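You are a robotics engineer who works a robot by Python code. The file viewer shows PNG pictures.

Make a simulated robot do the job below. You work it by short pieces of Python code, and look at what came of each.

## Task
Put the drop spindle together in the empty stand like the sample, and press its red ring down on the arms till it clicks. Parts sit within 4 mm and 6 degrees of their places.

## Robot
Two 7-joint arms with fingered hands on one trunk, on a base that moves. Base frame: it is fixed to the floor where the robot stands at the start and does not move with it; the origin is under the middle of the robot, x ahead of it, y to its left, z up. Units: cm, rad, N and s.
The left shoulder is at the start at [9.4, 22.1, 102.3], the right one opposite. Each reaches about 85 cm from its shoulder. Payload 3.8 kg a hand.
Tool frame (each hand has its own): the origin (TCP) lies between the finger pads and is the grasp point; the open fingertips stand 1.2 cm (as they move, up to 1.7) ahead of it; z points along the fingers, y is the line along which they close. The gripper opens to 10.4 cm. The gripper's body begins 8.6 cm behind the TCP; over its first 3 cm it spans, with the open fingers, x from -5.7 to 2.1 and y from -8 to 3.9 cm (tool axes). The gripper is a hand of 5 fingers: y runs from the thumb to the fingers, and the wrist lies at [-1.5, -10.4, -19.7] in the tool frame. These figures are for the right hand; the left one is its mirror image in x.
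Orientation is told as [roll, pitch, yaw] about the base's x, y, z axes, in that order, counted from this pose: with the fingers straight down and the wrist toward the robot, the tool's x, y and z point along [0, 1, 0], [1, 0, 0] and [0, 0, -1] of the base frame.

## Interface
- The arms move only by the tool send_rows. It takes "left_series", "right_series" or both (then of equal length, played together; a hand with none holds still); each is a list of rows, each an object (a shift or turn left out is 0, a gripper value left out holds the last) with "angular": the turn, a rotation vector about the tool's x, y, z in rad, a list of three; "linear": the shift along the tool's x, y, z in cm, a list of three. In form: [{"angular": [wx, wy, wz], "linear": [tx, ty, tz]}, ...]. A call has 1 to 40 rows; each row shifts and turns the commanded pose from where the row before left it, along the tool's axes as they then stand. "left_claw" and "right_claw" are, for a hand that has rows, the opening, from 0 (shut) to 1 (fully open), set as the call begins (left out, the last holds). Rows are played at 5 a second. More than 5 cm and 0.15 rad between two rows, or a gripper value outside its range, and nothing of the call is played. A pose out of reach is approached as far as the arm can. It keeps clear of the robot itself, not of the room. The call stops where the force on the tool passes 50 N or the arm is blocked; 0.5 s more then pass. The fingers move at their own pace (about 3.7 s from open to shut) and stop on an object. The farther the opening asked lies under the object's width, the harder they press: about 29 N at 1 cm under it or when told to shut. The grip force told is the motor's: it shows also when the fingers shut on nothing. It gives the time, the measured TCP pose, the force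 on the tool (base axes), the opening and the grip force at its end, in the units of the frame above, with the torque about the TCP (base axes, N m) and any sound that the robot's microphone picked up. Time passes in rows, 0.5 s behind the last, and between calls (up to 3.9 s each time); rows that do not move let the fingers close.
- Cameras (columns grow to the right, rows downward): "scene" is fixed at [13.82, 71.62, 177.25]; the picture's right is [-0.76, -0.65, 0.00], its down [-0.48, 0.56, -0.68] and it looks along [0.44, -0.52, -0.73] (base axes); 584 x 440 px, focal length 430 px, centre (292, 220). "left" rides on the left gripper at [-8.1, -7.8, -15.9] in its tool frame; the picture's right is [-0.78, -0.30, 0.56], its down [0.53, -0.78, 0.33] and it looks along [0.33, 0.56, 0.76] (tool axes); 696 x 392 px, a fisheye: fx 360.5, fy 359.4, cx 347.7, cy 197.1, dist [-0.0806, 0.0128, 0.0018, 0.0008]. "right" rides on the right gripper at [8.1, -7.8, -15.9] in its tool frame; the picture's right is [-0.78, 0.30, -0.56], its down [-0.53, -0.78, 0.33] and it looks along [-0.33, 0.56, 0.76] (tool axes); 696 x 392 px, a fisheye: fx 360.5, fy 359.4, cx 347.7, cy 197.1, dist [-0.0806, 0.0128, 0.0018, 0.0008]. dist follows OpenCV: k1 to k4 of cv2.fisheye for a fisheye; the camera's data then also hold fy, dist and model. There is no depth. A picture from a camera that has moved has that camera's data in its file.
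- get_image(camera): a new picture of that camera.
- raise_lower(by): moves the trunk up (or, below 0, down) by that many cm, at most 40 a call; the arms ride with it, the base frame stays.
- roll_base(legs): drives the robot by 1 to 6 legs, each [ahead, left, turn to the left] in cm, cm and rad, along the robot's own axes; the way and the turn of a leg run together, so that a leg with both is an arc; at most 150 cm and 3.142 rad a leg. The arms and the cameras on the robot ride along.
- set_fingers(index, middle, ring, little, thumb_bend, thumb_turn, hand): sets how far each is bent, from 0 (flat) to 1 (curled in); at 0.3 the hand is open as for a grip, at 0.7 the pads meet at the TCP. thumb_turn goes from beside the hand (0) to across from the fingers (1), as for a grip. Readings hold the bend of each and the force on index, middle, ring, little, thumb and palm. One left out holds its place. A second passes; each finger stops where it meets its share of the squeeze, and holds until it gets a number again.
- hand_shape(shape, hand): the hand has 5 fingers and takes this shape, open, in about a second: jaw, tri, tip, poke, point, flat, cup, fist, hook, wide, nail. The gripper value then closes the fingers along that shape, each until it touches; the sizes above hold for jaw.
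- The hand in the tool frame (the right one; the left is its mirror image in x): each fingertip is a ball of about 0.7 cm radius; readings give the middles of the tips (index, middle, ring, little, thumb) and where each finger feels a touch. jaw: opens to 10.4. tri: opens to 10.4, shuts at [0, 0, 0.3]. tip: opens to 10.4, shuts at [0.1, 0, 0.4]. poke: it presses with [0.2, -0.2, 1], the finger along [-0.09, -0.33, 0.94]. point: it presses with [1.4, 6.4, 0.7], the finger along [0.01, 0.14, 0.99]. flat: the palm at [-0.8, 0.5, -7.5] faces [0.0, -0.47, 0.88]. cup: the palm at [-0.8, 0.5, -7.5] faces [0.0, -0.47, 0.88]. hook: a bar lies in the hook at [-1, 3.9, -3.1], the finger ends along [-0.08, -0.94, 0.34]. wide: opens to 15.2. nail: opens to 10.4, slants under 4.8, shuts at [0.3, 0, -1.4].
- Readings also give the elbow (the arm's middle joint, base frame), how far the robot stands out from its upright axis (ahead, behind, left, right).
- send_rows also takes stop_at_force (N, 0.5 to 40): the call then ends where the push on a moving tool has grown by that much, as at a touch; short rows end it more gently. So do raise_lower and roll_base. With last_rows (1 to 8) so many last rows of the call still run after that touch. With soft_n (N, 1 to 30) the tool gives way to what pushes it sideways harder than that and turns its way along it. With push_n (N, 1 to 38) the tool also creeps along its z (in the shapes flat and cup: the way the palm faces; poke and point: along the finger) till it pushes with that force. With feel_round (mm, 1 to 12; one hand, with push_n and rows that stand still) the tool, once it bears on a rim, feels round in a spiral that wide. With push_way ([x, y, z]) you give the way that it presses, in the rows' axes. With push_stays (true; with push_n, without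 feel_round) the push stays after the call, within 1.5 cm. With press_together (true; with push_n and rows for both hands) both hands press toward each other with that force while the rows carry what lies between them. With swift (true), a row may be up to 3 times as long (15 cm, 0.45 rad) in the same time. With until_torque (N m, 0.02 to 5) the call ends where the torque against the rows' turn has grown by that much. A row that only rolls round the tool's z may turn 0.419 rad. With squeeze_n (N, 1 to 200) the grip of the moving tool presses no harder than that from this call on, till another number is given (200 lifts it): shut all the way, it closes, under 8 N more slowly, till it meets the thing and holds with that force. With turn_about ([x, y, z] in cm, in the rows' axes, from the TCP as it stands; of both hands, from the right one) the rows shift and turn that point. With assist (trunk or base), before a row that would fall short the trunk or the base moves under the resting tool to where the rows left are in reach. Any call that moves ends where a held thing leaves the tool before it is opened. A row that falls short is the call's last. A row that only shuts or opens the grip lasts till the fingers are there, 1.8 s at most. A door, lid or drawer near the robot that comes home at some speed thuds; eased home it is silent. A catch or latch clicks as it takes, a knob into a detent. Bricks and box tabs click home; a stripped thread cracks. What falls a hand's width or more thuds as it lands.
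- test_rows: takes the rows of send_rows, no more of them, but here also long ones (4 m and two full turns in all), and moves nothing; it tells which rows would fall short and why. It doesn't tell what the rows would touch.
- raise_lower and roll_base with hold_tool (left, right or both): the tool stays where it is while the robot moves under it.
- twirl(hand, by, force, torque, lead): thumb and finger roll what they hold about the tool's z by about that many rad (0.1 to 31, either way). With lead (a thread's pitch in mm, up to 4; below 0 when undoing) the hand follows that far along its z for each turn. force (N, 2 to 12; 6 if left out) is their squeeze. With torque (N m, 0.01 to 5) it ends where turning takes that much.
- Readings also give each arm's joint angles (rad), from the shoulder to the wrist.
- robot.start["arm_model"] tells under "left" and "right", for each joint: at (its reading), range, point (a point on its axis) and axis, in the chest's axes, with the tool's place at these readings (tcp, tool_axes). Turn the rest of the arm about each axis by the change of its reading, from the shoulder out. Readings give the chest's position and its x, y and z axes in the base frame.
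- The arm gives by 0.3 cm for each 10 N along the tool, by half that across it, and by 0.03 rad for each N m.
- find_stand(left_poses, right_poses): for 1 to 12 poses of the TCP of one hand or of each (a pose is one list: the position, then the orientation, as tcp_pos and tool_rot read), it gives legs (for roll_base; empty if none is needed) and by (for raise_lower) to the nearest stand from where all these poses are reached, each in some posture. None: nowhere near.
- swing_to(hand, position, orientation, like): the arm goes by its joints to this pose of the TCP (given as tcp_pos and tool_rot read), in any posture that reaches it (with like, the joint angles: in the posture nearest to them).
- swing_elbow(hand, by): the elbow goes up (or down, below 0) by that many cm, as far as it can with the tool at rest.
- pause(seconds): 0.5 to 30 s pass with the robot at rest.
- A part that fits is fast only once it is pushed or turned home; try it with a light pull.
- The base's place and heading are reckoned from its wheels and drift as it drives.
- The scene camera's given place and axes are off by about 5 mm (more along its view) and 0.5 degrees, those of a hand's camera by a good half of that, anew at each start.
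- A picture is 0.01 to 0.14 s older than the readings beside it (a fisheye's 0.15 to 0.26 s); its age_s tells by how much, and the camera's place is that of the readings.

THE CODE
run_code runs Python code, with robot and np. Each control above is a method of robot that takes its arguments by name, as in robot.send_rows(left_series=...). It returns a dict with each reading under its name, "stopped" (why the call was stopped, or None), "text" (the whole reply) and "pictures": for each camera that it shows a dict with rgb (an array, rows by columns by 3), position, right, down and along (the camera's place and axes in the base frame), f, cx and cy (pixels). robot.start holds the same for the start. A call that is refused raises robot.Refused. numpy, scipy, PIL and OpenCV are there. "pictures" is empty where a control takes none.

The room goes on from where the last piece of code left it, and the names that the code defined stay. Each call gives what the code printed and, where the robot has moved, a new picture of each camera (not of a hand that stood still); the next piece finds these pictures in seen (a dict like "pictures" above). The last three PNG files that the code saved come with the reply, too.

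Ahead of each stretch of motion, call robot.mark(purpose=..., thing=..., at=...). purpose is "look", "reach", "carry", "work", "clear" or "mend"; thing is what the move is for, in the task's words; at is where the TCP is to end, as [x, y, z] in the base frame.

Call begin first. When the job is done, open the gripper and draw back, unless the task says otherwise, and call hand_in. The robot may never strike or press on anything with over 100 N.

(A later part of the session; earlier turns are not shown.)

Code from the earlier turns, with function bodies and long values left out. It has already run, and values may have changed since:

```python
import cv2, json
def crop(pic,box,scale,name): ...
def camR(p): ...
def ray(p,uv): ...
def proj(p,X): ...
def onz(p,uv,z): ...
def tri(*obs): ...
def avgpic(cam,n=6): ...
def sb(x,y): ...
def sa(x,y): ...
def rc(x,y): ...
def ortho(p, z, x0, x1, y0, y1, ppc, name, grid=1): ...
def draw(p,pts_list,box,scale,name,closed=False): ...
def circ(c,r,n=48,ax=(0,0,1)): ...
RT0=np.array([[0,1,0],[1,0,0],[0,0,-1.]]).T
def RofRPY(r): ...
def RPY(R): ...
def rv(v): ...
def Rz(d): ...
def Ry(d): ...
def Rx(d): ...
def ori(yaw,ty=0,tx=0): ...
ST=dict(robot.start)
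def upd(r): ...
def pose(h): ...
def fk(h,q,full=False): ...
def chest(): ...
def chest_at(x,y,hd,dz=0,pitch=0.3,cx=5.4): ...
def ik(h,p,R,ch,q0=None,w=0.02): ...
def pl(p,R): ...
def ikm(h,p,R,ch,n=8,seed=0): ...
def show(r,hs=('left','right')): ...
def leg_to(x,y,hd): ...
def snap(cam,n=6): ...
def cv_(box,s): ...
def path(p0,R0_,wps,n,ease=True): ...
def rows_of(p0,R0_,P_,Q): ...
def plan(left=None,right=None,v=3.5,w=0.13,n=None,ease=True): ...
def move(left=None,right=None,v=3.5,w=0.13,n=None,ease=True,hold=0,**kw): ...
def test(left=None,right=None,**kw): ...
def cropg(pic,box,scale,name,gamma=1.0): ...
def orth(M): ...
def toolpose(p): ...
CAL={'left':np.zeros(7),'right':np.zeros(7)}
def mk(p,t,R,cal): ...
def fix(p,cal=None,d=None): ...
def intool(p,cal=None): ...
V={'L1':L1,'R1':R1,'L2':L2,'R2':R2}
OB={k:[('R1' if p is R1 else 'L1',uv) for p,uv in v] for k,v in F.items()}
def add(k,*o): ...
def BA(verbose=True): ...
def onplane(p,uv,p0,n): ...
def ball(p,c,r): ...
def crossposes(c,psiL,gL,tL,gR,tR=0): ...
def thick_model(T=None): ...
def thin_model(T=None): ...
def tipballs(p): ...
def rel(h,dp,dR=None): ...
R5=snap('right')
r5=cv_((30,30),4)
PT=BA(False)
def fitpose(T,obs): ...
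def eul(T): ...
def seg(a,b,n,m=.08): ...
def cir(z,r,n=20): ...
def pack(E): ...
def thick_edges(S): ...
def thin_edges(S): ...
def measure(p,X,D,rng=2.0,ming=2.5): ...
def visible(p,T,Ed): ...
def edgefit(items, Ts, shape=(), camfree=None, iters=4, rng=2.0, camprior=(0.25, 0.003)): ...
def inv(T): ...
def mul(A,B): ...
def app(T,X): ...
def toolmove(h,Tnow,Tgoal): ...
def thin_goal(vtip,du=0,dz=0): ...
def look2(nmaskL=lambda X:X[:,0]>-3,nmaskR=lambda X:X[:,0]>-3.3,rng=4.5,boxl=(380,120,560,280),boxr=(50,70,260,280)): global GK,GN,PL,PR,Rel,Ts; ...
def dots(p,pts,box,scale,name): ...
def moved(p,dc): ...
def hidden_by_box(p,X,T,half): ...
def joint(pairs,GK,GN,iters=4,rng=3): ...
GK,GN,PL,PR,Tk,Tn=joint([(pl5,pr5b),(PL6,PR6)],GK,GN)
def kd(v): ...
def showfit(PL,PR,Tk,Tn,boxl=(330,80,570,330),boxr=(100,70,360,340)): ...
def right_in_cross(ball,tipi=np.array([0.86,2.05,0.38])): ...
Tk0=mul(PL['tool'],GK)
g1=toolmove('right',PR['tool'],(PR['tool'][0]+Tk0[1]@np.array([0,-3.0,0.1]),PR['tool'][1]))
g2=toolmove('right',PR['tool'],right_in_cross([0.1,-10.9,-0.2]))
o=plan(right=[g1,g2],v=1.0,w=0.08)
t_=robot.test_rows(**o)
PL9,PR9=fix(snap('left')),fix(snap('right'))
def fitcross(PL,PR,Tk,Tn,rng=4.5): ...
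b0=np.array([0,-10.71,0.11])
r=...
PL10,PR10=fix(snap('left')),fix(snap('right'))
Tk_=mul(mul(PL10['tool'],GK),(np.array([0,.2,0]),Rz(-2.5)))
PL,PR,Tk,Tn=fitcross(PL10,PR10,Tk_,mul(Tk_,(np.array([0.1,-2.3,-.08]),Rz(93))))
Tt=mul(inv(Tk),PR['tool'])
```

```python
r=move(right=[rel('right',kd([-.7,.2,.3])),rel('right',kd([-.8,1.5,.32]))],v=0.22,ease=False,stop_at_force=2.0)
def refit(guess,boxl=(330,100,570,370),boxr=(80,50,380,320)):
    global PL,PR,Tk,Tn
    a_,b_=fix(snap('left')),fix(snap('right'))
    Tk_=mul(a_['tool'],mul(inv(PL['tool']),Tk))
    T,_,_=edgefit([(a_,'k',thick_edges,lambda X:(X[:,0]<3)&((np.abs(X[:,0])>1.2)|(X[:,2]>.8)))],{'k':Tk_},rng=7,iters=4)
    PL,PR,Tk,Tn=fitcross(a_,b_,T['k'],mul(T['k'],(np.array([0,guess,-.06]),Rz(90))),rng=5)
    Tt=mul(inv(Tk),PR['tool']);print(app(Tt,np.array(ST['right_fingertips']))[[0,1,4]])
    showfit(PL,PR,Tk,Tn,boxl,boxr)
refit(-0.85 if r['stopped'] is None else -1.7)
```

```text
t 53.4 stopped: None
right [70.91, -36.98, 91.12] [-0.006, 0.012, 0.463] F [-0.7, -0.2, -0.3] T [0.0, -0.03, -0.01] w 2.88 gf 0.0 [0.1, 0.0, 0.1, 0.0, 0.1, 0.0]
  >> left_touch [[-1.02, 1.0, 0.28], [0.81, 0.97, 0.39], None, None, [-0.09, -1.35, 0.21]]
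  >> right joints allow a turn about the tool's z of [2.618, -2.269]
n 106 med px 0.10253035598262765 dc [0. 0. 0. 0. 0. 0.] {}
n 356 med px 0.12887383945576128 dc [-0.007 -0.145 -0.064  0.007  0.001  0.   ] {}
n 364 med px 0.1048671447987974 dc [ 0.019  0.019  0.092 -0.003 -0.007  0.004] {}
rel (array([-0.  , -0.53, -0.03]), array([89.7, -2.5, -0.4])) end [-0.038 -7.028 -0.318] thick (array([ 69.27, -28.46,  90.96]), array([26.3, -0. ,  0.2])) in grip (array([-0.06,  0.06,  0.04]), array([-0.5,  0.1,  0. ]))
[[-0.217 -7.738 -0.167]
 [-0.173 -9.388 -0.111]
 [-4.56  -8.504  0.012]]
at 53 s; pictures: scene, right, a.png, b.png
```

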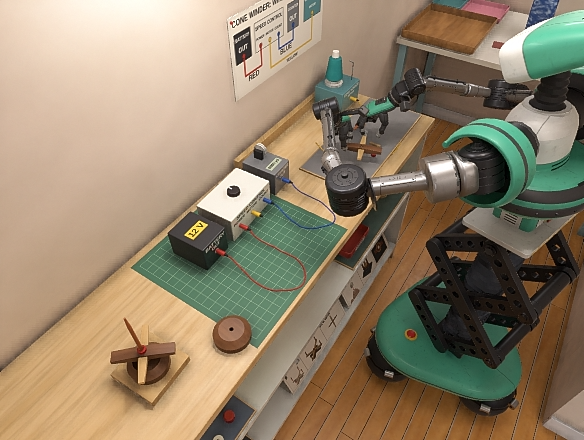

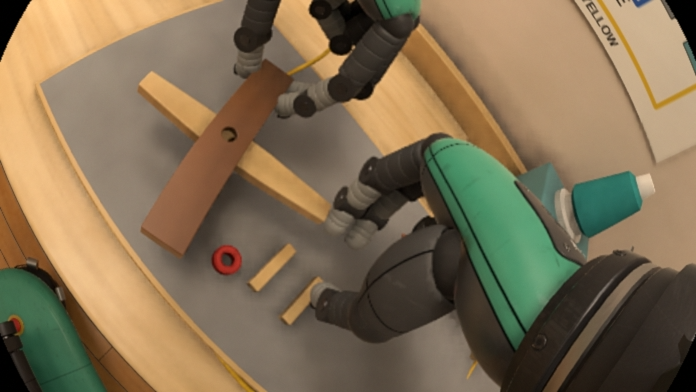

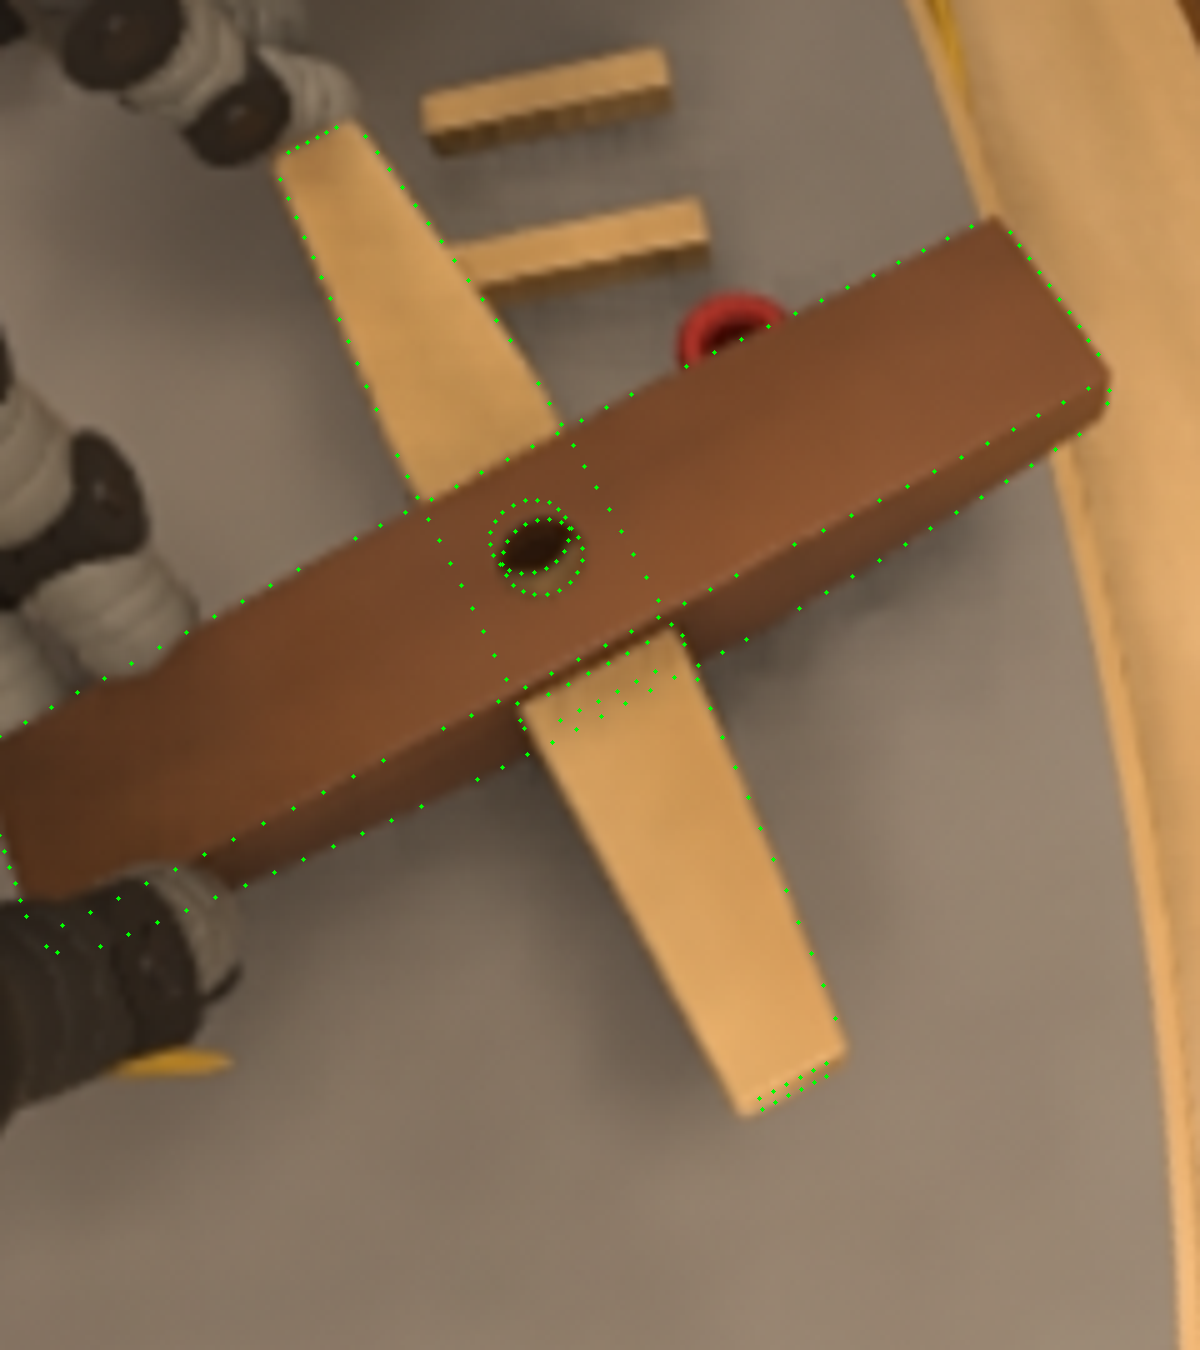

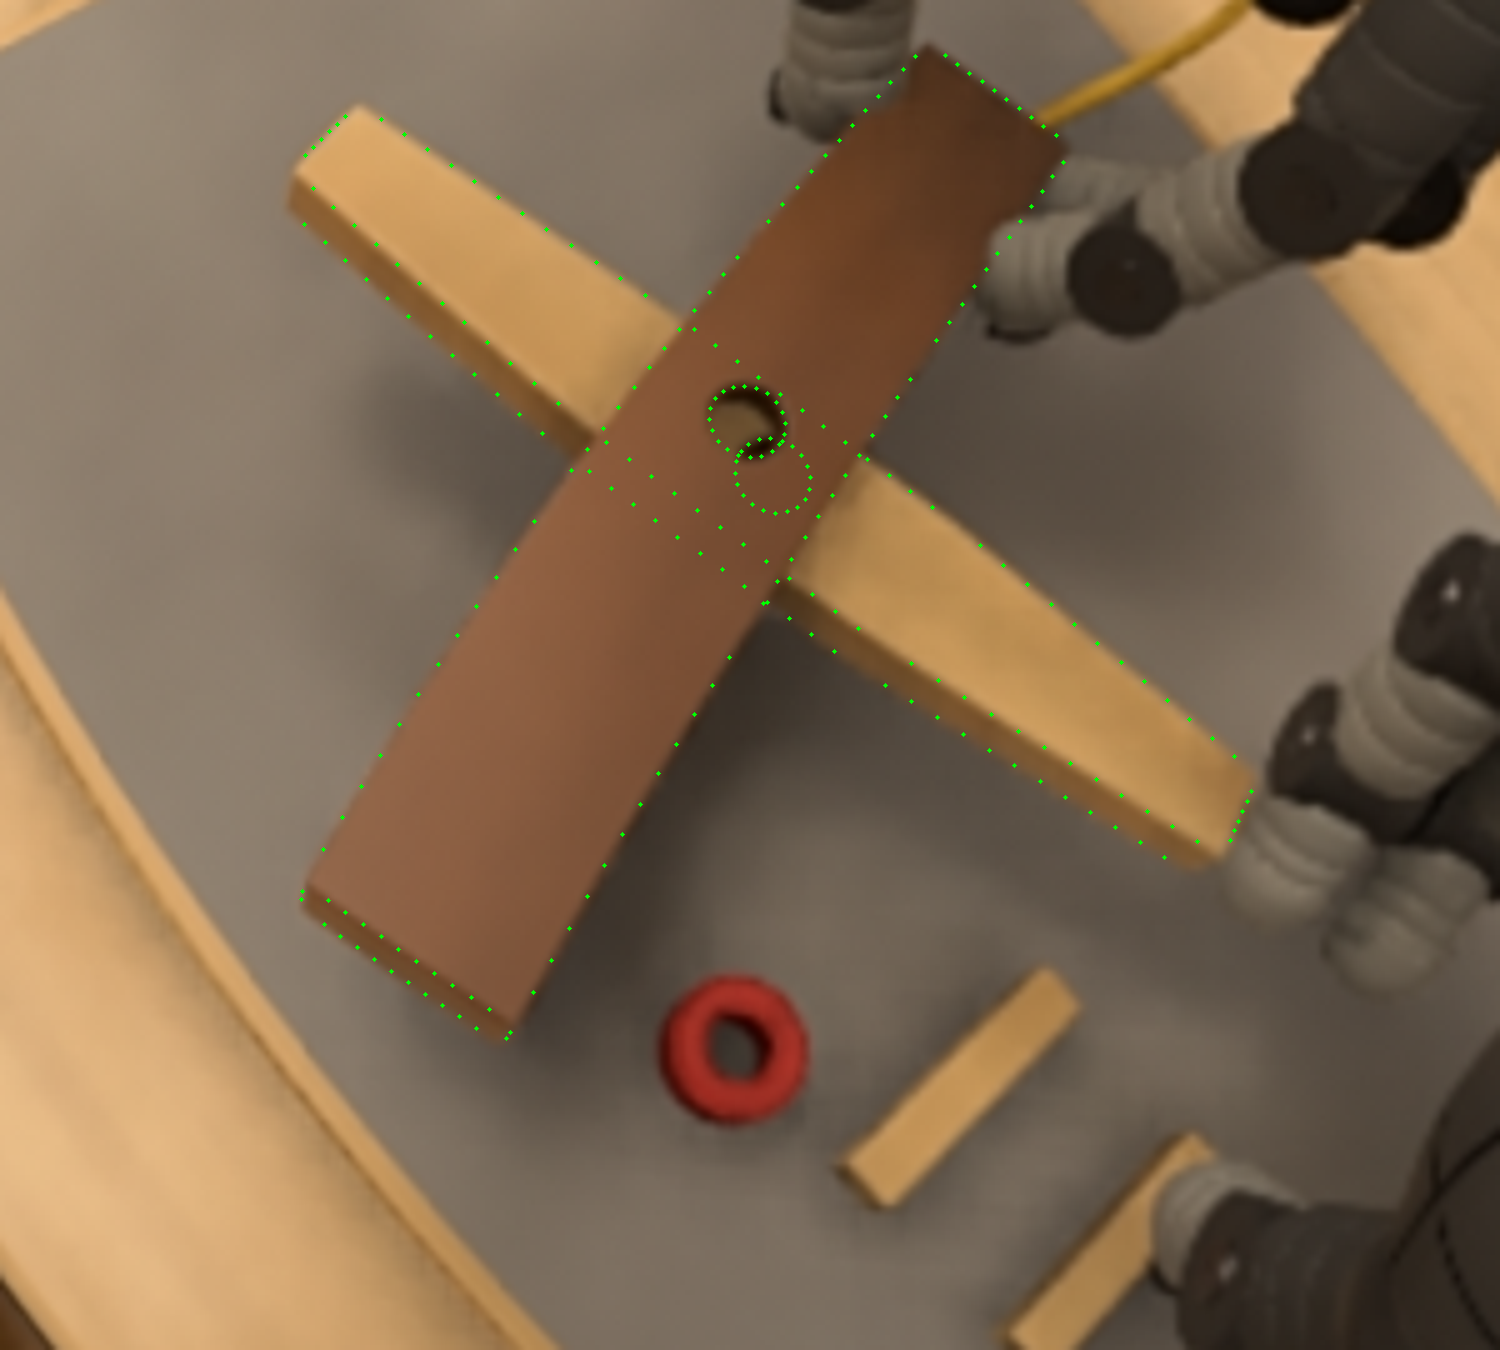

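```python
r=move(right=[rel('right',kd([0,.12,.18])),rel('right',kd([0.02,.48,.24]))],v=0.11,ease=False,stop_at_force=2.0)
refit(-0.05)
```

```text
t 55.2 stopped: None
right [70.75, -36.71, 91.33] [-0.006, 0.012, 0.463] F [0.5, -0.3, 0.1] T [0.0, 0.0, 0.0] w 2.88 gf 0.1 [0.0, 0.1, 0.0, 0.1, 0.0, 0.1]
  >> left_touch [[-0.98, 0.99, 0.38], [0.77, 1.01, 0.34], None, None, [-0.11, -1.41, 0.32]]
  >> right joints allow a turn about the tool's z of [2.618, -2.269]
n 108 med px 0.09843333708436833 dc [0. 0. 0. 0. 0. 0.] {}
n 359 med px 0.10219245603606389 dc [-0.034 -0.044  0.047  0.005 -0.005  0.003] {}
n 359 med px 0.10315737141619066 dc [ 0.007  0.007 -0.008  0.003 -0.001  0.001] {}
rel (array([-0.  , -0.  , -0.04]), array([89.6, -0.3, -0.4])) end [-0.052 -6.501 -0.07 ] thick (array([ 69.28, -28.46,  90.98]), array([26.3, -0.1,  0.4])) in grip (array([-0.05,  0.07,  0.05]), array([-0.5,  0.1,  0.2]))
[[-0.202 -7.213  0.015]
 [-0.158 -8.862  0.071]
 [-4.545 -7.979  0.193]]
at 55 s; pictures: scene, right, a.png, b.png
```

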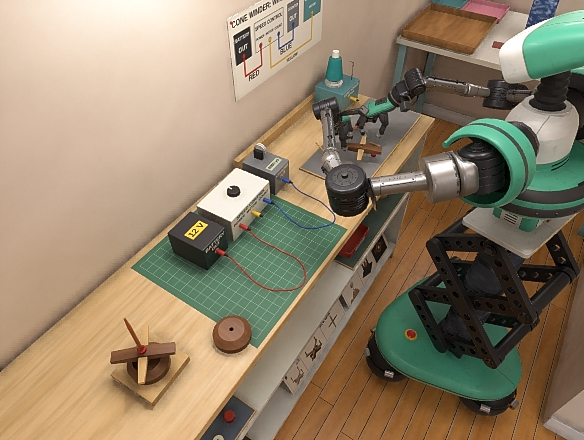

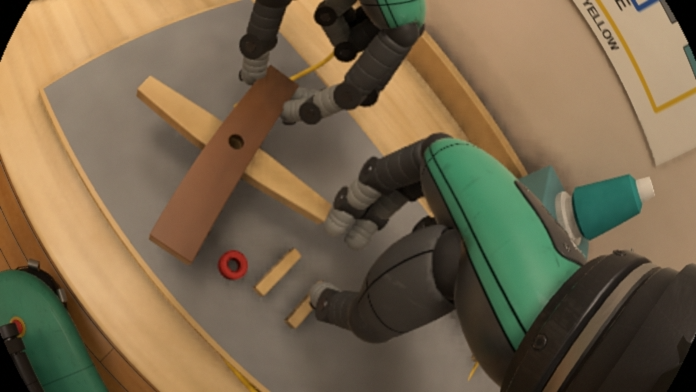

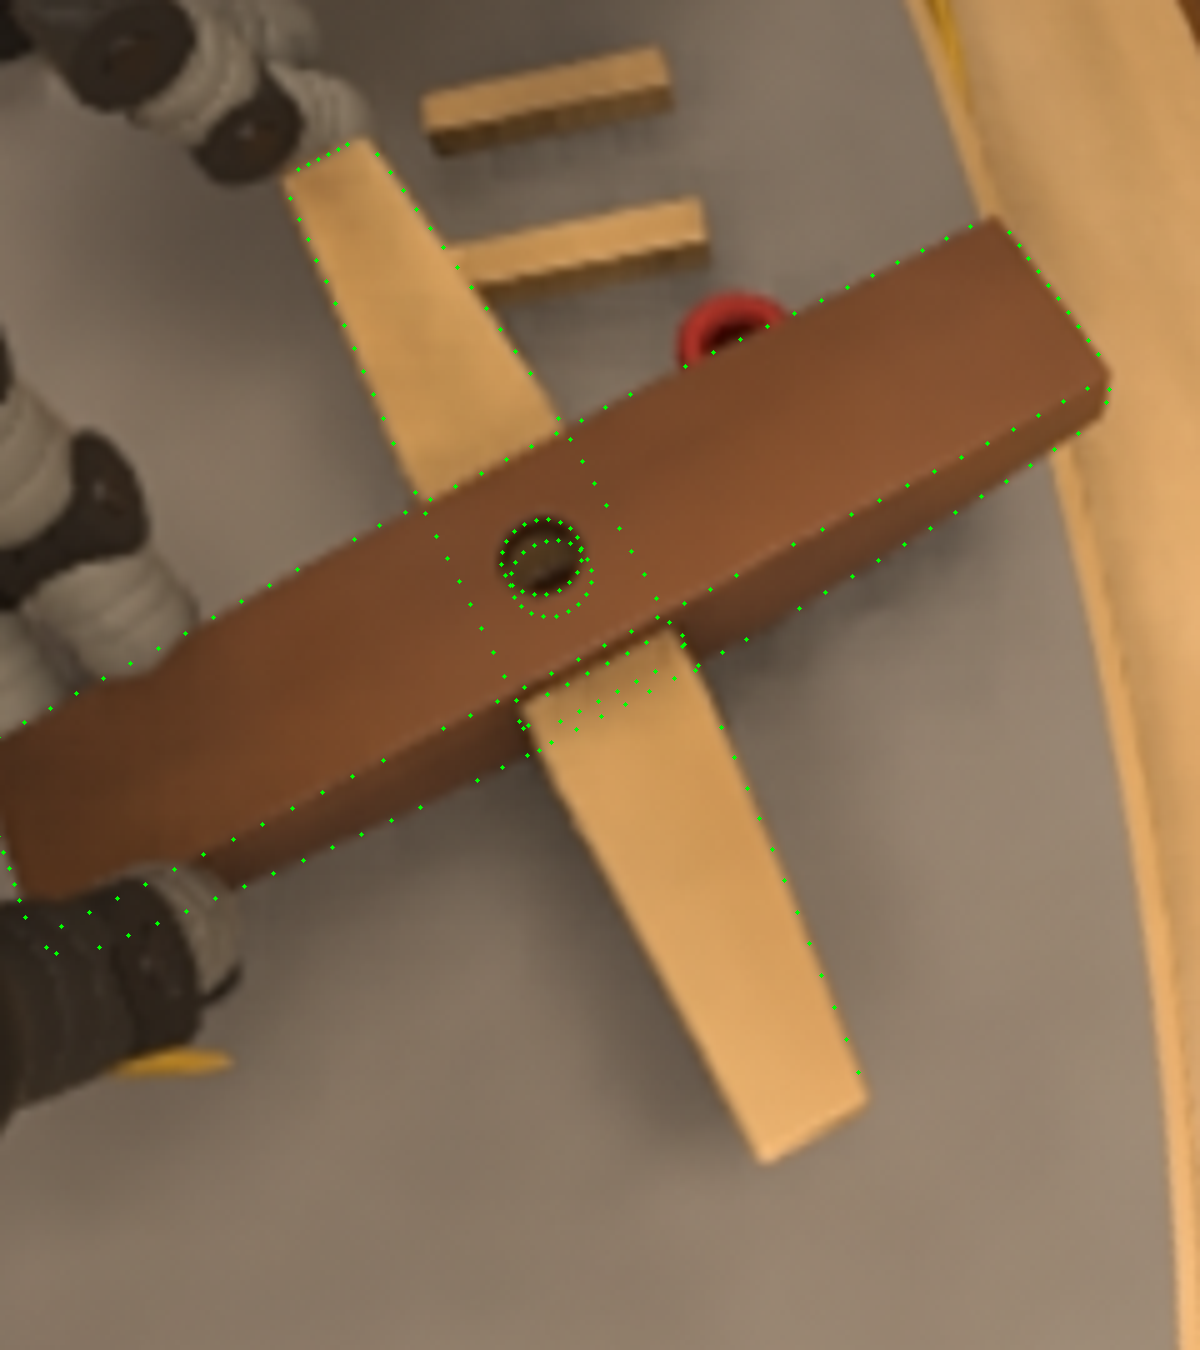

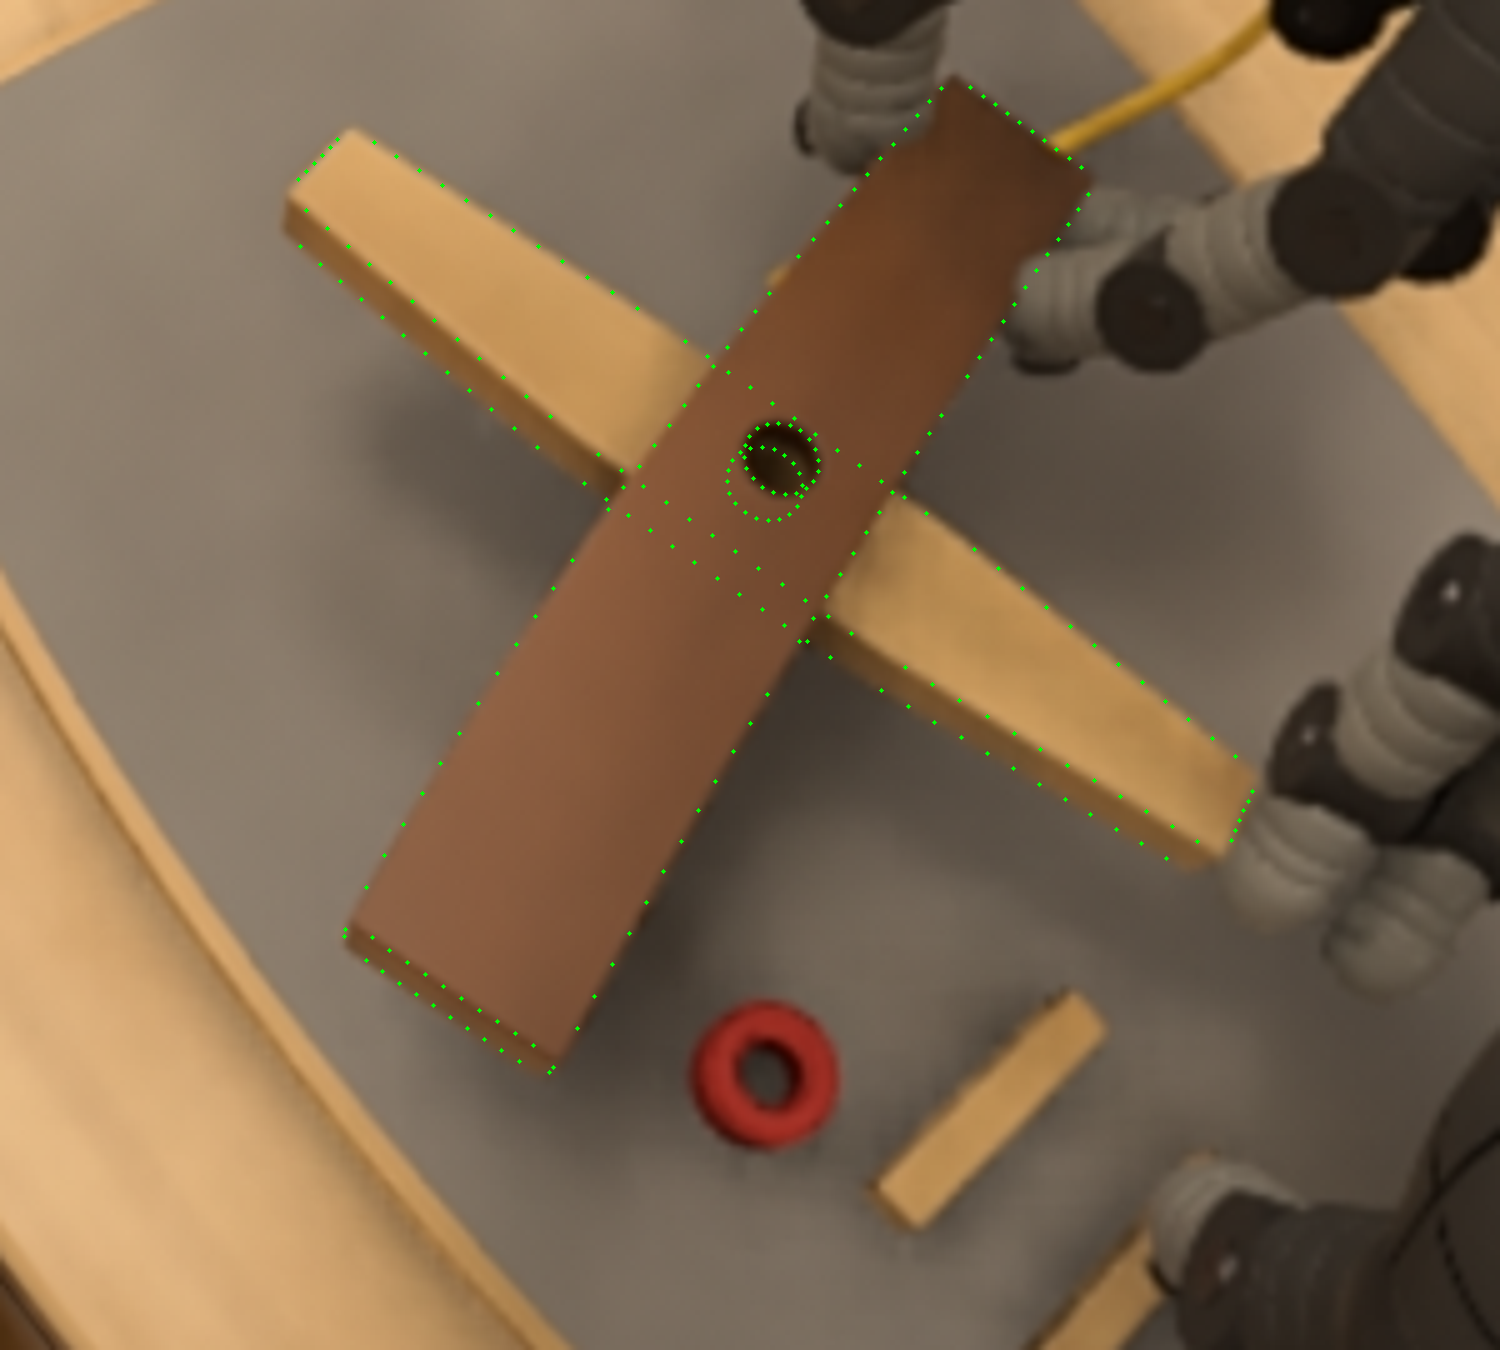

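```python
GK=mul(inv(PL['tool']),Tk); PLcross=PL
sb_=PT['sh_bot'];st_=PT['sh_tip'];sd=(st_-sb_)/np.linalg.norm(st_-sb_);print(np.linalg.norm(st_-sb_),sd)
AL=10
Rg=ori(6.95,AL);print(Rg)
def Rins(h,al=AL):
    a_=np.radians(al); return Rz(h)@np.array([[-np.sin(a_),0,-np.cos(a_)],[0,1,0],[np.cos(a_),0,-np.sin(a_)]]).T
pg=sb_+12*sd
q,e_,el,m=ik('right',pg,Rg,chest());print(q,e_,el,m);qg=q
STAND=np.array([56.2,43.6,88.0])
def follow(h,q,T0,T1,ch,n=8):
    P_,Q=path(*T0,[T1],n,False);mm=9;ee=0
    for p,R in zip(P_,Q):
        q,e_,el,m=ik(h,p,R,ch,q,w=0.05);mm=min(mm,m);ee=max(ee,e_)
    return q.round(2),round(ee,2),el.round(0),round(mm,2)
for st in [(8,22,6),(8,30,6),(8,22,20),(10,30,-5)]:
    ch=chest_at(*st,13,0.129,0.85);print(st)
    cur=chest()
    Tstart=mul(ch,mul(inv(cur),(pg+[0,0,8],Rg)))
    for h in (-20,10,40): print('  shaft',h,follow('right',qg,Tstart,(STAND+[0,0,10],Rins(h)),ch))
    for z in (106,91): print('  cross',ik('left',*crossposes([56.2,43.6,z],-41,5.1,12,0)[0],ch))
    for ps in (30,60): print('  ring',ps,ik('right',STAND+[0,0,17],ori(ps,25),ch))
    print('  pick',ik('right',[67.5,-33.8,87],ori(-5,25),ch))
```

```text
19.10916284665955 [ 0.12  -0.993  0.003]
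[[-0.119  0.993 -0.021]
 [ 0.978  0.121  0.172]
 [ 0.174  0.    -0.985]]
[ 1.114  0.522 -0.957  1.383  0.934 -1.072  0.42 ] 0.0002323966567299381 [ 41.334 -70.541 102.745] 0.9230131606086438
(8, 22, 6)
  shaft -20 (array([ 1.34, -0.07, -1.68,  1.66, -0.22, -1.55,  0.15]), np.float64(0.0), array([ 41.,   8., 106.]), np.float64(0.33))
  shaft 10 (array([ 1.25,  0.31, -1.57,  1.93, -0.26, -0.9 , -0.03]), np.float64(0.0), array([ 41.,  -3., 103.]), np.float64(0.55))
  shaft 40 (array([ 1.34,  0.52, -1.57,  1.84,  0.22, -0.11, -0.45]), np.float64(0.0), array([ 41.,  -9., 107.]), np.float64(0.57))
  cross (array([ 1.587,  0.999, -1.146,  1.576,  1.844, -1.312, -0.184]), np.float64(5.0221405920549905e-05), array([ 26.017,  69.351, 115.162]), np.float64(0.6948218408098896))
  cross (array([ 1.236,  1.015, -1.116,  1.609,  1.721, -1.069, -0.307]), np.float64(1.667904017783706e-05), array([ 24.29 ,  69.475, 109.262]), np.float64(0.9039799349666628))
  ring 30 (array([ 1.487,  0.21 , -1.154,  1.592,  1.089, -1.224,  1.024]), np.float64(3.569567426090929e-05), array([ 43.985,   0.074, 111.022]), np.float64(0.6118371919584108))
  ring 60 (array([ 1.503,  0.122, -1.095,  1.272,  1.531, -1.228,  0.249]), np.float64(8.882913364930587e-05), array([ 44.007,   2.591, 111.605]), np.float64(0.52373526653624))
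  pick (array([ 0.849,  1.037, -0.216,  0.639,  1.561, -1.181, -0.477]), np.float64(0.00011204162125896197), array([ 29.919, -22.877, 106.314]), np.float64(0.6038377830262905))
(8, 30, 6)
  shaft -20 (array([ 1.31,  0.2 , -1.67,  1.96, -0.28, -1.58,  0.12]), np.float64(0.0), array([ 42.,   8., 105.]), np.float64(0.43))
  shaft 10 (array([ 1.16,  0.59, -1.5 ,  2.15, -0.27, -0.83, -0.09]), np.float64(0.0), array([ 39.,  -3., 103.]), np.float64(0.36))
  shaft 40 (array([ 1.37,  0.78, -1.6 ,  2.  ,  0.31,  0.  , -0.53]), np.float64(0.0), array([ 38.,  -8., 108.]), np.float64(0.47))
  cross (array([ 1.613,  0.879, -1.187,  1.66 ,  1.754, -1.25 ,  0.016]), np.float64(3.2938919655118506e-05), array([ 28.908,  75.291, 115.309]), np.float64(0.7567047485645151))
  cross (array([ 1.29 ,  0.9  , -1.199,  1.693,  1.585, -1.016, -0.078]), np.float64(6.722438372939496e-06), array([ 27.176,  75.534, 108.901]), np.float64(0.820496591885091))
  ring 30 (array([ 1.405,  0.445, -1.063,  1.804,  1.151, -1.262,  0.965]), np.float64(0.00025183727962568836), array([ 42.69 ,   1.12 , 109.399]), np.float64(0.7095213699857508))
  ring 60 (array([ 1.422,  0.35 , -1.015,  1.497,  1.566, -1.294,  0.234]), np.float64(5.487766647343819e-05), array([ 43.347,   3.797, 109.736]), np.float64(0.7129039829852524))
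  pick (array([ 1.199,  0.996, -0.217,  0.191,  1.374, -1.168, -0.763]), np.float64(2.9425960169970113), array([ 33.292, -13.86 , 110.645]), np.float64(0.1564515517572439))
(8, 22, 20)
  shaft -20 (array([ 1.49,  0.17, -1.78,  1.84, -0.1 , -1.74,  0.31]), np.float64(0.0), array([ 48.,  11., 109.]), np.float64(0.27))
  shaft 10 (array([ 1.21,  0.59, -1.53,  2.12, -0.3 , -1.05,  0.01]), np.float64(0.0), array([ 46.,  -2., 104.]), np.float64(0.4))
  shaft 40 (array([ 1.15,  0.84, -1.38,  2.06,  0.11, -0.21, -0.41]), np.float64(0.0), array([ 44.,  -9., 105.]), np.float64(0.44))
  cross (array([ 1.657,  0.575, -1.212,  1.287,  1.837, -1.334, -0.294]), np.float64(7.468526882763967e-05), array([ 24.749,  66.058, 115.925]), np.float64(0.6729751304514546))
  cross (array([ 1.357,  0.59 , -1.196,  1.323,  1.691, -1.147, -0.406]), np.float64(3.8100563806575175e-05), array([ 23.317,  65.968, 108.337]), np.float64(0.8603645783617682))
  ring 30 (array([ 1.381,  0.524, -1.028,  1.84 ,  1.028, -1.322,  1.139]), np.float64(0.00015735883153333648), array([ 48.439,  -0.013, 109.115]), np.float64(0.673750755520697))
  ring 60 (array([ 1.391,  0.474, -0.979,  1.574,  1.456, -1.262,  0.414]), np.float64(3.8260896959189604e-05), array([ 48.599,   1.387, 109.34 ]), np.float64(0.7454180323800101))
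  pick (array([ 0.144,  1.051,  0.745,  0.819,  1.361, -1.315, -0.474]), np.float64(7.559022792413051e-05), array([ 31.296, -21.079, 103.267]), np.float64(0.6923940218158409))
(10, 30, -5)
  shaft -20 (array([ 1.26,  0.01, -1.68,  1.88, -0.31, -1.5 ,  0.07]), np.float64(0.0), array([ 39.,   8., 103.]), np.float64(0.42))
  shaft 10 (array([ 1.19,  0.39, -1.56,  2.07, -0.23, -0.77, -0.13]), np.float64(0.0), array([ 37.,  -3., 102.]), np.float64(0.43))
  shaft 40 (array([ 1.45,  0.54, -1.7 ,  1.9 ,  0.31,  0.05, -0.5 ]), np.float64(0.0), array([ 37.,  -7., 109.]), np.float64(0.5))
  cross (array([ 1.513,  1.26 , -1.078,  1.925,  1.784, -1.23 ,  0.1  ]), np.float64(2.2917661722532527e-05), array([ 30.48 ,  77.505, 115.246]), np.float64(0.5883057747320364))
  cross (array([ 1.201,  1.297, -1.172,  1.958,  1.626, -0.896,  0.003]), np.float64(2.878190351240598e-05), array([ 28.826,  78.026, 111.963]), np.float64(0.5552674910008304))
  ring 30 (array([ 1.467,  0.222, -1.151,  1.694,  1.183, -1.217,  0.919]), np.float64(3.209538842319969e-05), array([ 40.964,   1.273, 110.469]), np.float64(0.6238047664181667))
  ring 60 (array([ 1.494,  0.118, -1.115,  1.363,  1.622, -1.262,  0.165]), np.float64(9.135808030987431e-05), array([ 41.611,   4.228, 111.294]), np.float64(0.5195957195167654))
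  pick (array([ 1.314,  0.774, -0.224,  0.191,  1.226, -1.139, -0.739]), np.float64(3.4201842991379223), array([ 31.873, -14.128, 110.646]), np.float64(0.1564369631345608))
at 55 s; pictures: none, as the robot has not moved
```

```python
tg=pg-Rg@np.array([0,-0.08,0.22])
robot.mark(purpose='reach',thing='the spindle shaft',at=tg.tolist())
r=move(right=[rel('right',kd([0,-2.5,0.1])),(tg+[0,0,2.2],Rg)],v=2.5,w=0.1)
R11=snap('right');L11=snap('left')
SPROF=[(0,.08),(1.0,.4),(2.6,.4),(2.6,.8),(3.0,1.1),(3.5,1.2),(4.1,1.1),(4.1,.4),(16.5,.4),(19.05,.15)]
def shaft_model(p,b,d_):
    o=[]
    for sg in (-1,1):
        pts=[]
        for (s0,r0),(s1,r1) in zip(SPROF[:-1],SPROF[1:]):
            for t in np.linspace(0,1,6):
                c_=b+(s0+t*(s1-s0))*d_; n_=np.cross(d_,c_-p['position']);n_/=np.linalg.norm(n_); pts.append(c_+sg*(r0+t*(r1-r0))*n_)
        o.append(np.array(pts))
    return o
p=fix(R11);draw(p,shaft_model(p,sb_,sd)+tipballs(p),(100,110,460,340),4,'a.png')
p2=fix(L11);draw(p2,shaft_model(p2,sb_,sd),(270,0,400,130),8,'b.png');
```

```text
t 57.6 stopped: None
right [81.36, -52.11, 89.85] [0.175, -0.003, 0.119] F [0.1, 1.2, 0.0] T [0.02, 0.02, -0.02] w 2.88 gf 0.0 [0.0, 0.1, 0.0, 0.0, 0.1, 0.0]
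  >> left_touch [[-1.04, 1.14, 0.32], [0.78, 0.92, 0.38], None, None, [-0.1, -1.29, 0.13]]
  >> right joints allow a turn about the tool's z of [1.745, -1.222]
at 58 s; pictures: scene, right, a.png, b.png
```

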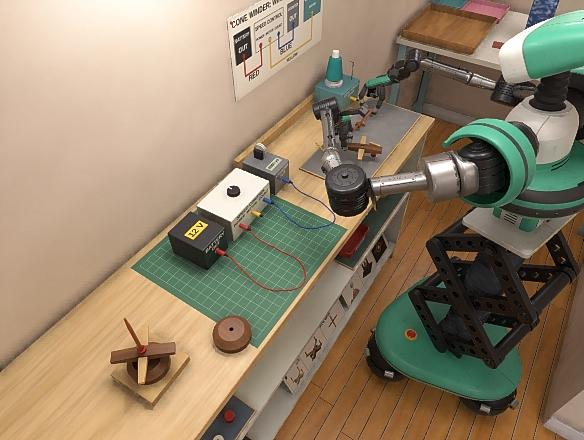

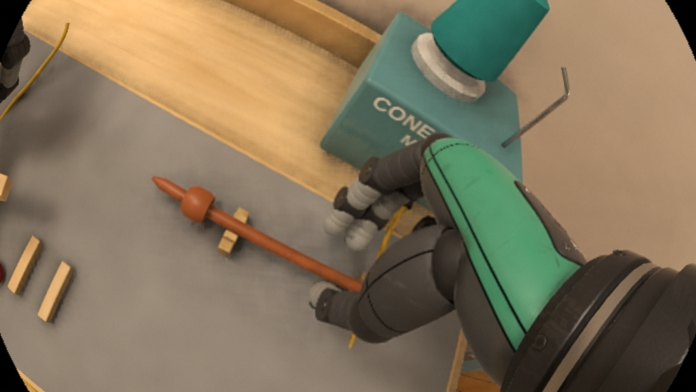

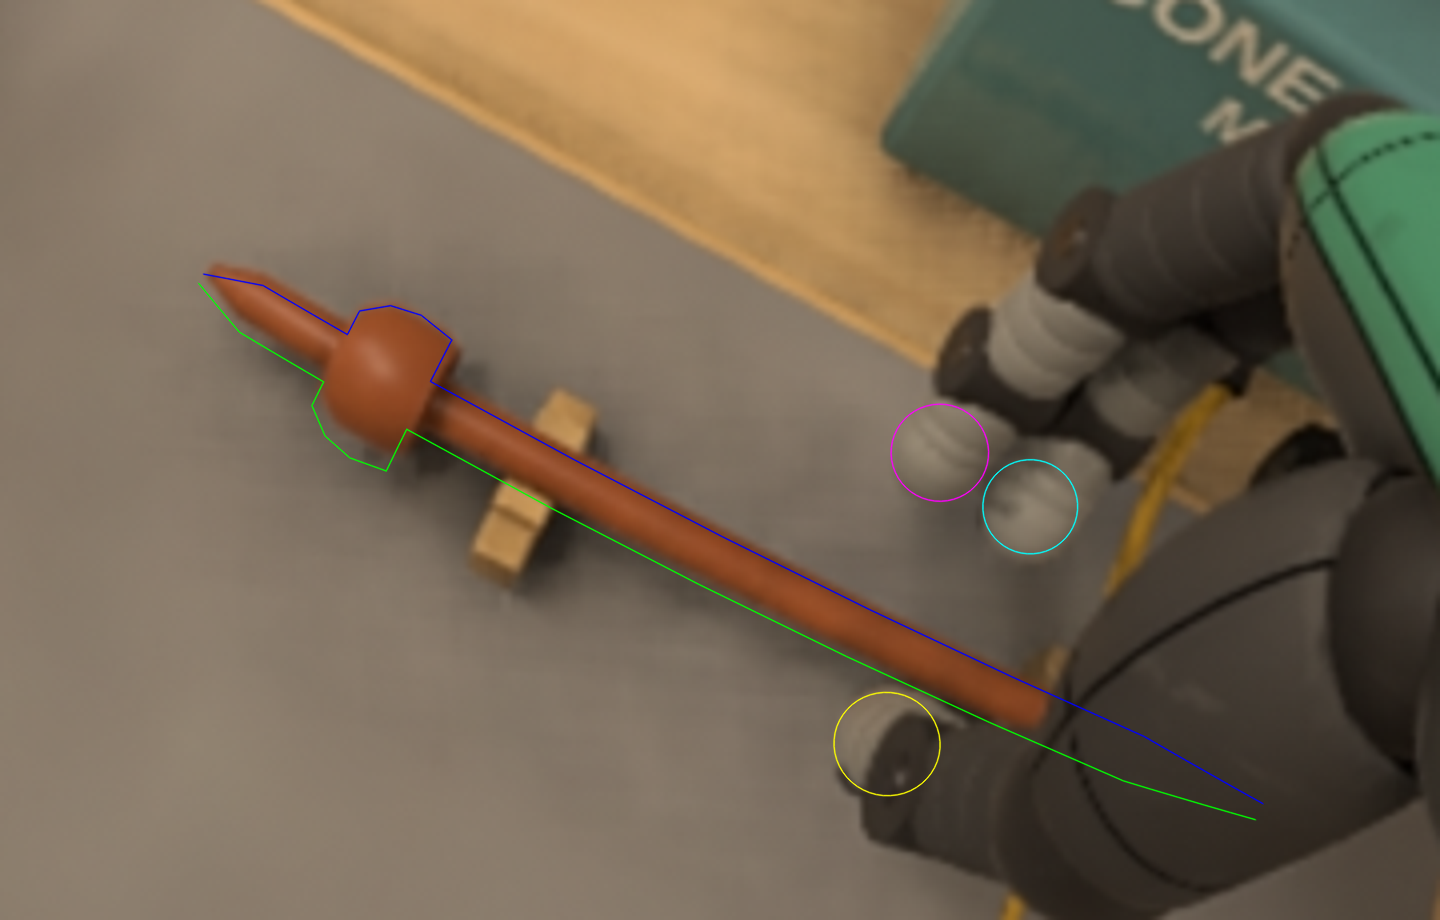

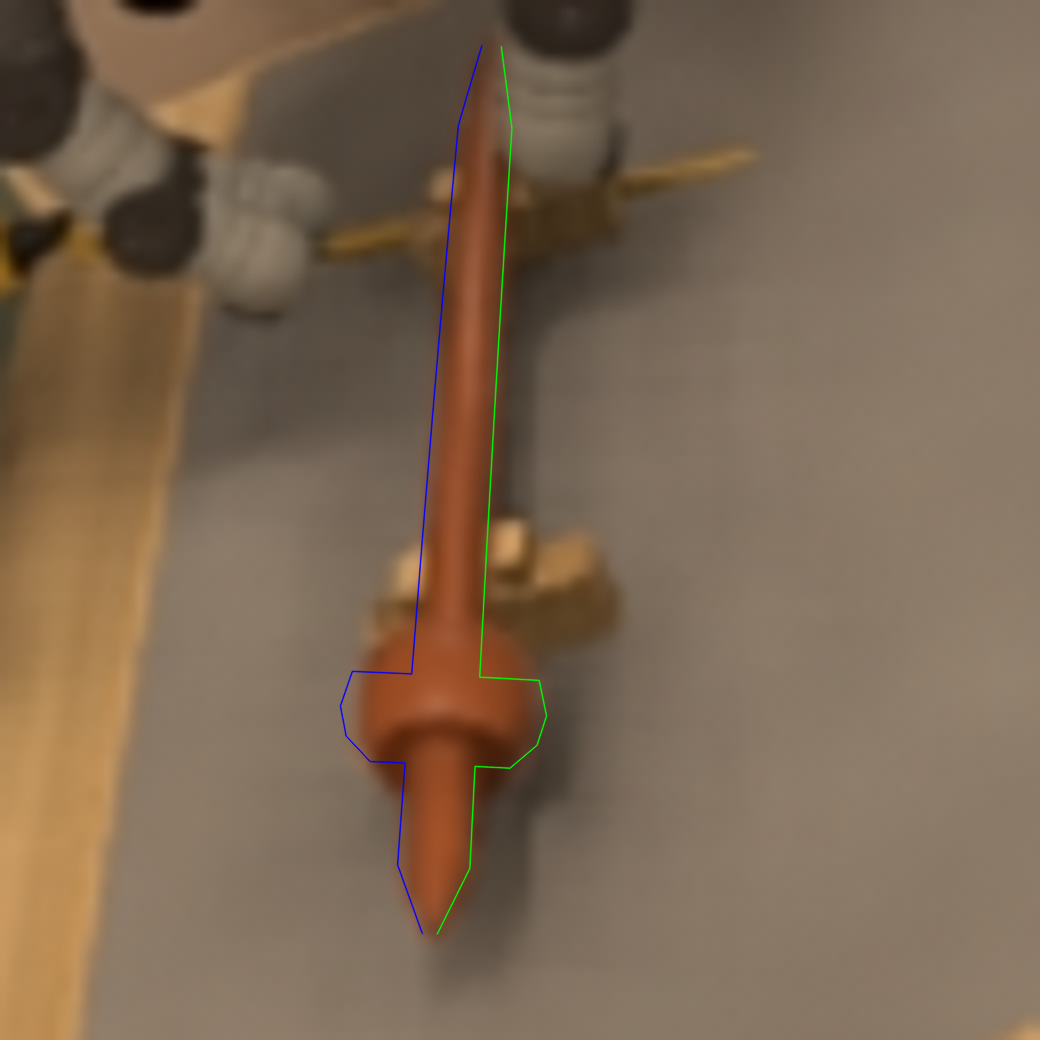

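```python
def blob(p,uv,rad=22,fn=None):
    im=p['rgb'].astype(float); m=(fn(im) if fn else ((im[...,0]>185)&(im[...,0]-im[...,2]>75))).astype(np.uint8)
    n,lab,stt,cen=cv2.connectedComponentsWithStats(m); i=1+np.argmin(np.linalg.norm(cen[1:]-np.array(uv),axis=1)+1000*(stt[1:,4]<8)); return tuple(cen[i]+.5)
print(blob(R5,r5(619,921)),r5(619,921),blob(R11,(25,265)),blob(R11,(56,292)))
V.update(L11=L11,R11=R11); a11=cv_((100,110),4);b11=cv_((270,0),8)
add('sh_bot',('R11',a11(209,269)),('L11',b11(430,935)));add('bulb',('R11',a11(392,379)),('L11',b11(444,716)))
add('stick1',('R11',blob(R11,(25,265))),('L11',blob(L11,proj(p2,PT['stick1']))));add('stick2',('R11',blob(R11,(56,292))),('L11',blob(L11,proj(p2,PT['stick2']))))
OB['stick1'].pop()
add('cab1',('L11',b11(762,153)),('R11',(352,349)))
add('idx11',('R11',a11(940,453)),('L11',b11(255,262)));add('th11',('R11',a11(887,741)),('L11',b11(560,131)))
PT=BA(False)
for k in ('sh_bot','bulb','sh_tip','stick2','idx11','th11','cab1'): print(k,PT[k],[(v,(proj(fix(V[v]),PT[k])-uv).round(1).tolist()) for v,uv in OB[k] if '11' in v])
print(CAL,R11['d'],L11['d'],R5['d'])
T=fix(R11)['tool'];print(T[0],app(T,R11['tips']['right'])[[0,1,4]])
```

```text
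(np.float64(171.86363636363637), np.float64(271.78409090909093)) (184.75, 260.25) (np.float64(22.463553530751707), np.float64(265.55694760820046)) (np.float64(53.46697247706422), np.float64(291.4009174311927))
sh_bot [ 79.95  -40.055  87.279] [('R11', [-0.1, 0.5]), ('L11', [0.1, -0.1])]
bulb [ 80.362 -43.507  87.303] [('R11', [-0.1, -0.2]), ('L11', [0.0, -0.6])]
sh_tip [ 82.219 -59.056  87.366] []
stick2 [ 70.107 -38.843  86.409] [('R11', [-0.3, 1.2]), ('L11', [-0.5, 0.6])]
idx11 [ 83.296 -50.859  89.56 ] [('R11', [0.1, -0.2]), ('L11', [0.8, 0.0])]
th11 [ 79.128 -52.099  89.53 ] [('R11', [0.0, -0.0]), ('L11', [0.0, -0.0])]
cab1 [ 78.307 -56.467  85.55 ] [('L11', [-0.7, 0.2]), ('R11', [-0.4, -0.3])]
{'left': array([ 0.077, -0.221,  0.464, -0.003, -0.004,  0.002, -0.   ]), 'right': array([-0.137, -0.076, -0.224, -0.002,  0.   ,  0.   , -0.003])} [-0.094  0.046 -0.067 -0.    -0.     0.001] [ 0.042 -0.009 -0.013  0.    -0.    -0.   ] [ 0.04  -0.424  0.043 -0.    -0.     0.001]
[ 81.32  -51.995  89.743] [[ 83.35  -50.863  89.477]
 [ 83.575 -52.48   89.229]
 [ 79.12  -52.122  89.489]]
at 58 s; pictures: none, as the robot has not moved
```

```python
OB['stick1']=[o for o in OB['stick1'] if '11' not in o[0]];OB['stick2']=[o for o in OB['stick2'] if '11' not in o[0]]
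r=move(right=rel('right',[0.12,0,-2.22]),v=0.5,stop_at_force=3)
assert r['stopped'] is None
r=robot.send_rows(right_series=[{} for _ in range(6)],right_claw=0.0,squeeze_n=14);show(r,['right']);print(ST['right_fingertips'])
R12=snap('right');L12=snap('left')
crop(R12,(100,110,460,340),4,'a.png');crop(L12,(270,0,400,130),8,'b.png')
```

```text
t 59.3 stopped: None
right [81.52, -51.96, 87.62] [0.173, -0.003, 0.119] F [-0.1, -0.1, -0.7] T [0.01, 0.02, 0.0] w 2.88 gf 0.1 [0.0, 0.0, 0.0, 0.0, 0.0, 0.0]
  >> left_touch [[-1.08, 1.11, 0.25], [0.83, 0.95, 0.42], None, None, [-0.09, -1.28, 0.23]]
  >> right joints allow a turn about the tool's z of [1.745, -1.222]
t 62.4 stopped: None
right [81.54, -51.96, 87.59] [0.173, -0.003, 0.119] F [0.3, 1.0, 0.2] T [0.02, -0.02, 0.0] w 0.0 gf 14.2 [1.4, 0.0, 0.0, 0.1, 0.0, 0.0]
  >> left_mean force [-0.03, 0.04, -0.35]
  >> left_touch [[-1.07, 1.17, 0.34], [0.78, 0.98, 0.44], None, None, [0.0, -1.42, 0.3]]
  >> right_mean force [-0.1, -0.13, -0.15]
  >> right_touch [[1.0, 0.29, -1.15], None, None, None, None]
  >> right joints allow a turn about the tool's z of [1.745, -1.222]
[[0.91, 0.3, 0.44], [-0.84, 0.01, 0.28], [-2.56, -0.64, -6.0], [-3.55, -0.84, -6.64], [0.07, -0.38, 0.15]]
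at 62 s; pictures: scene, right, a.png, b.png
```

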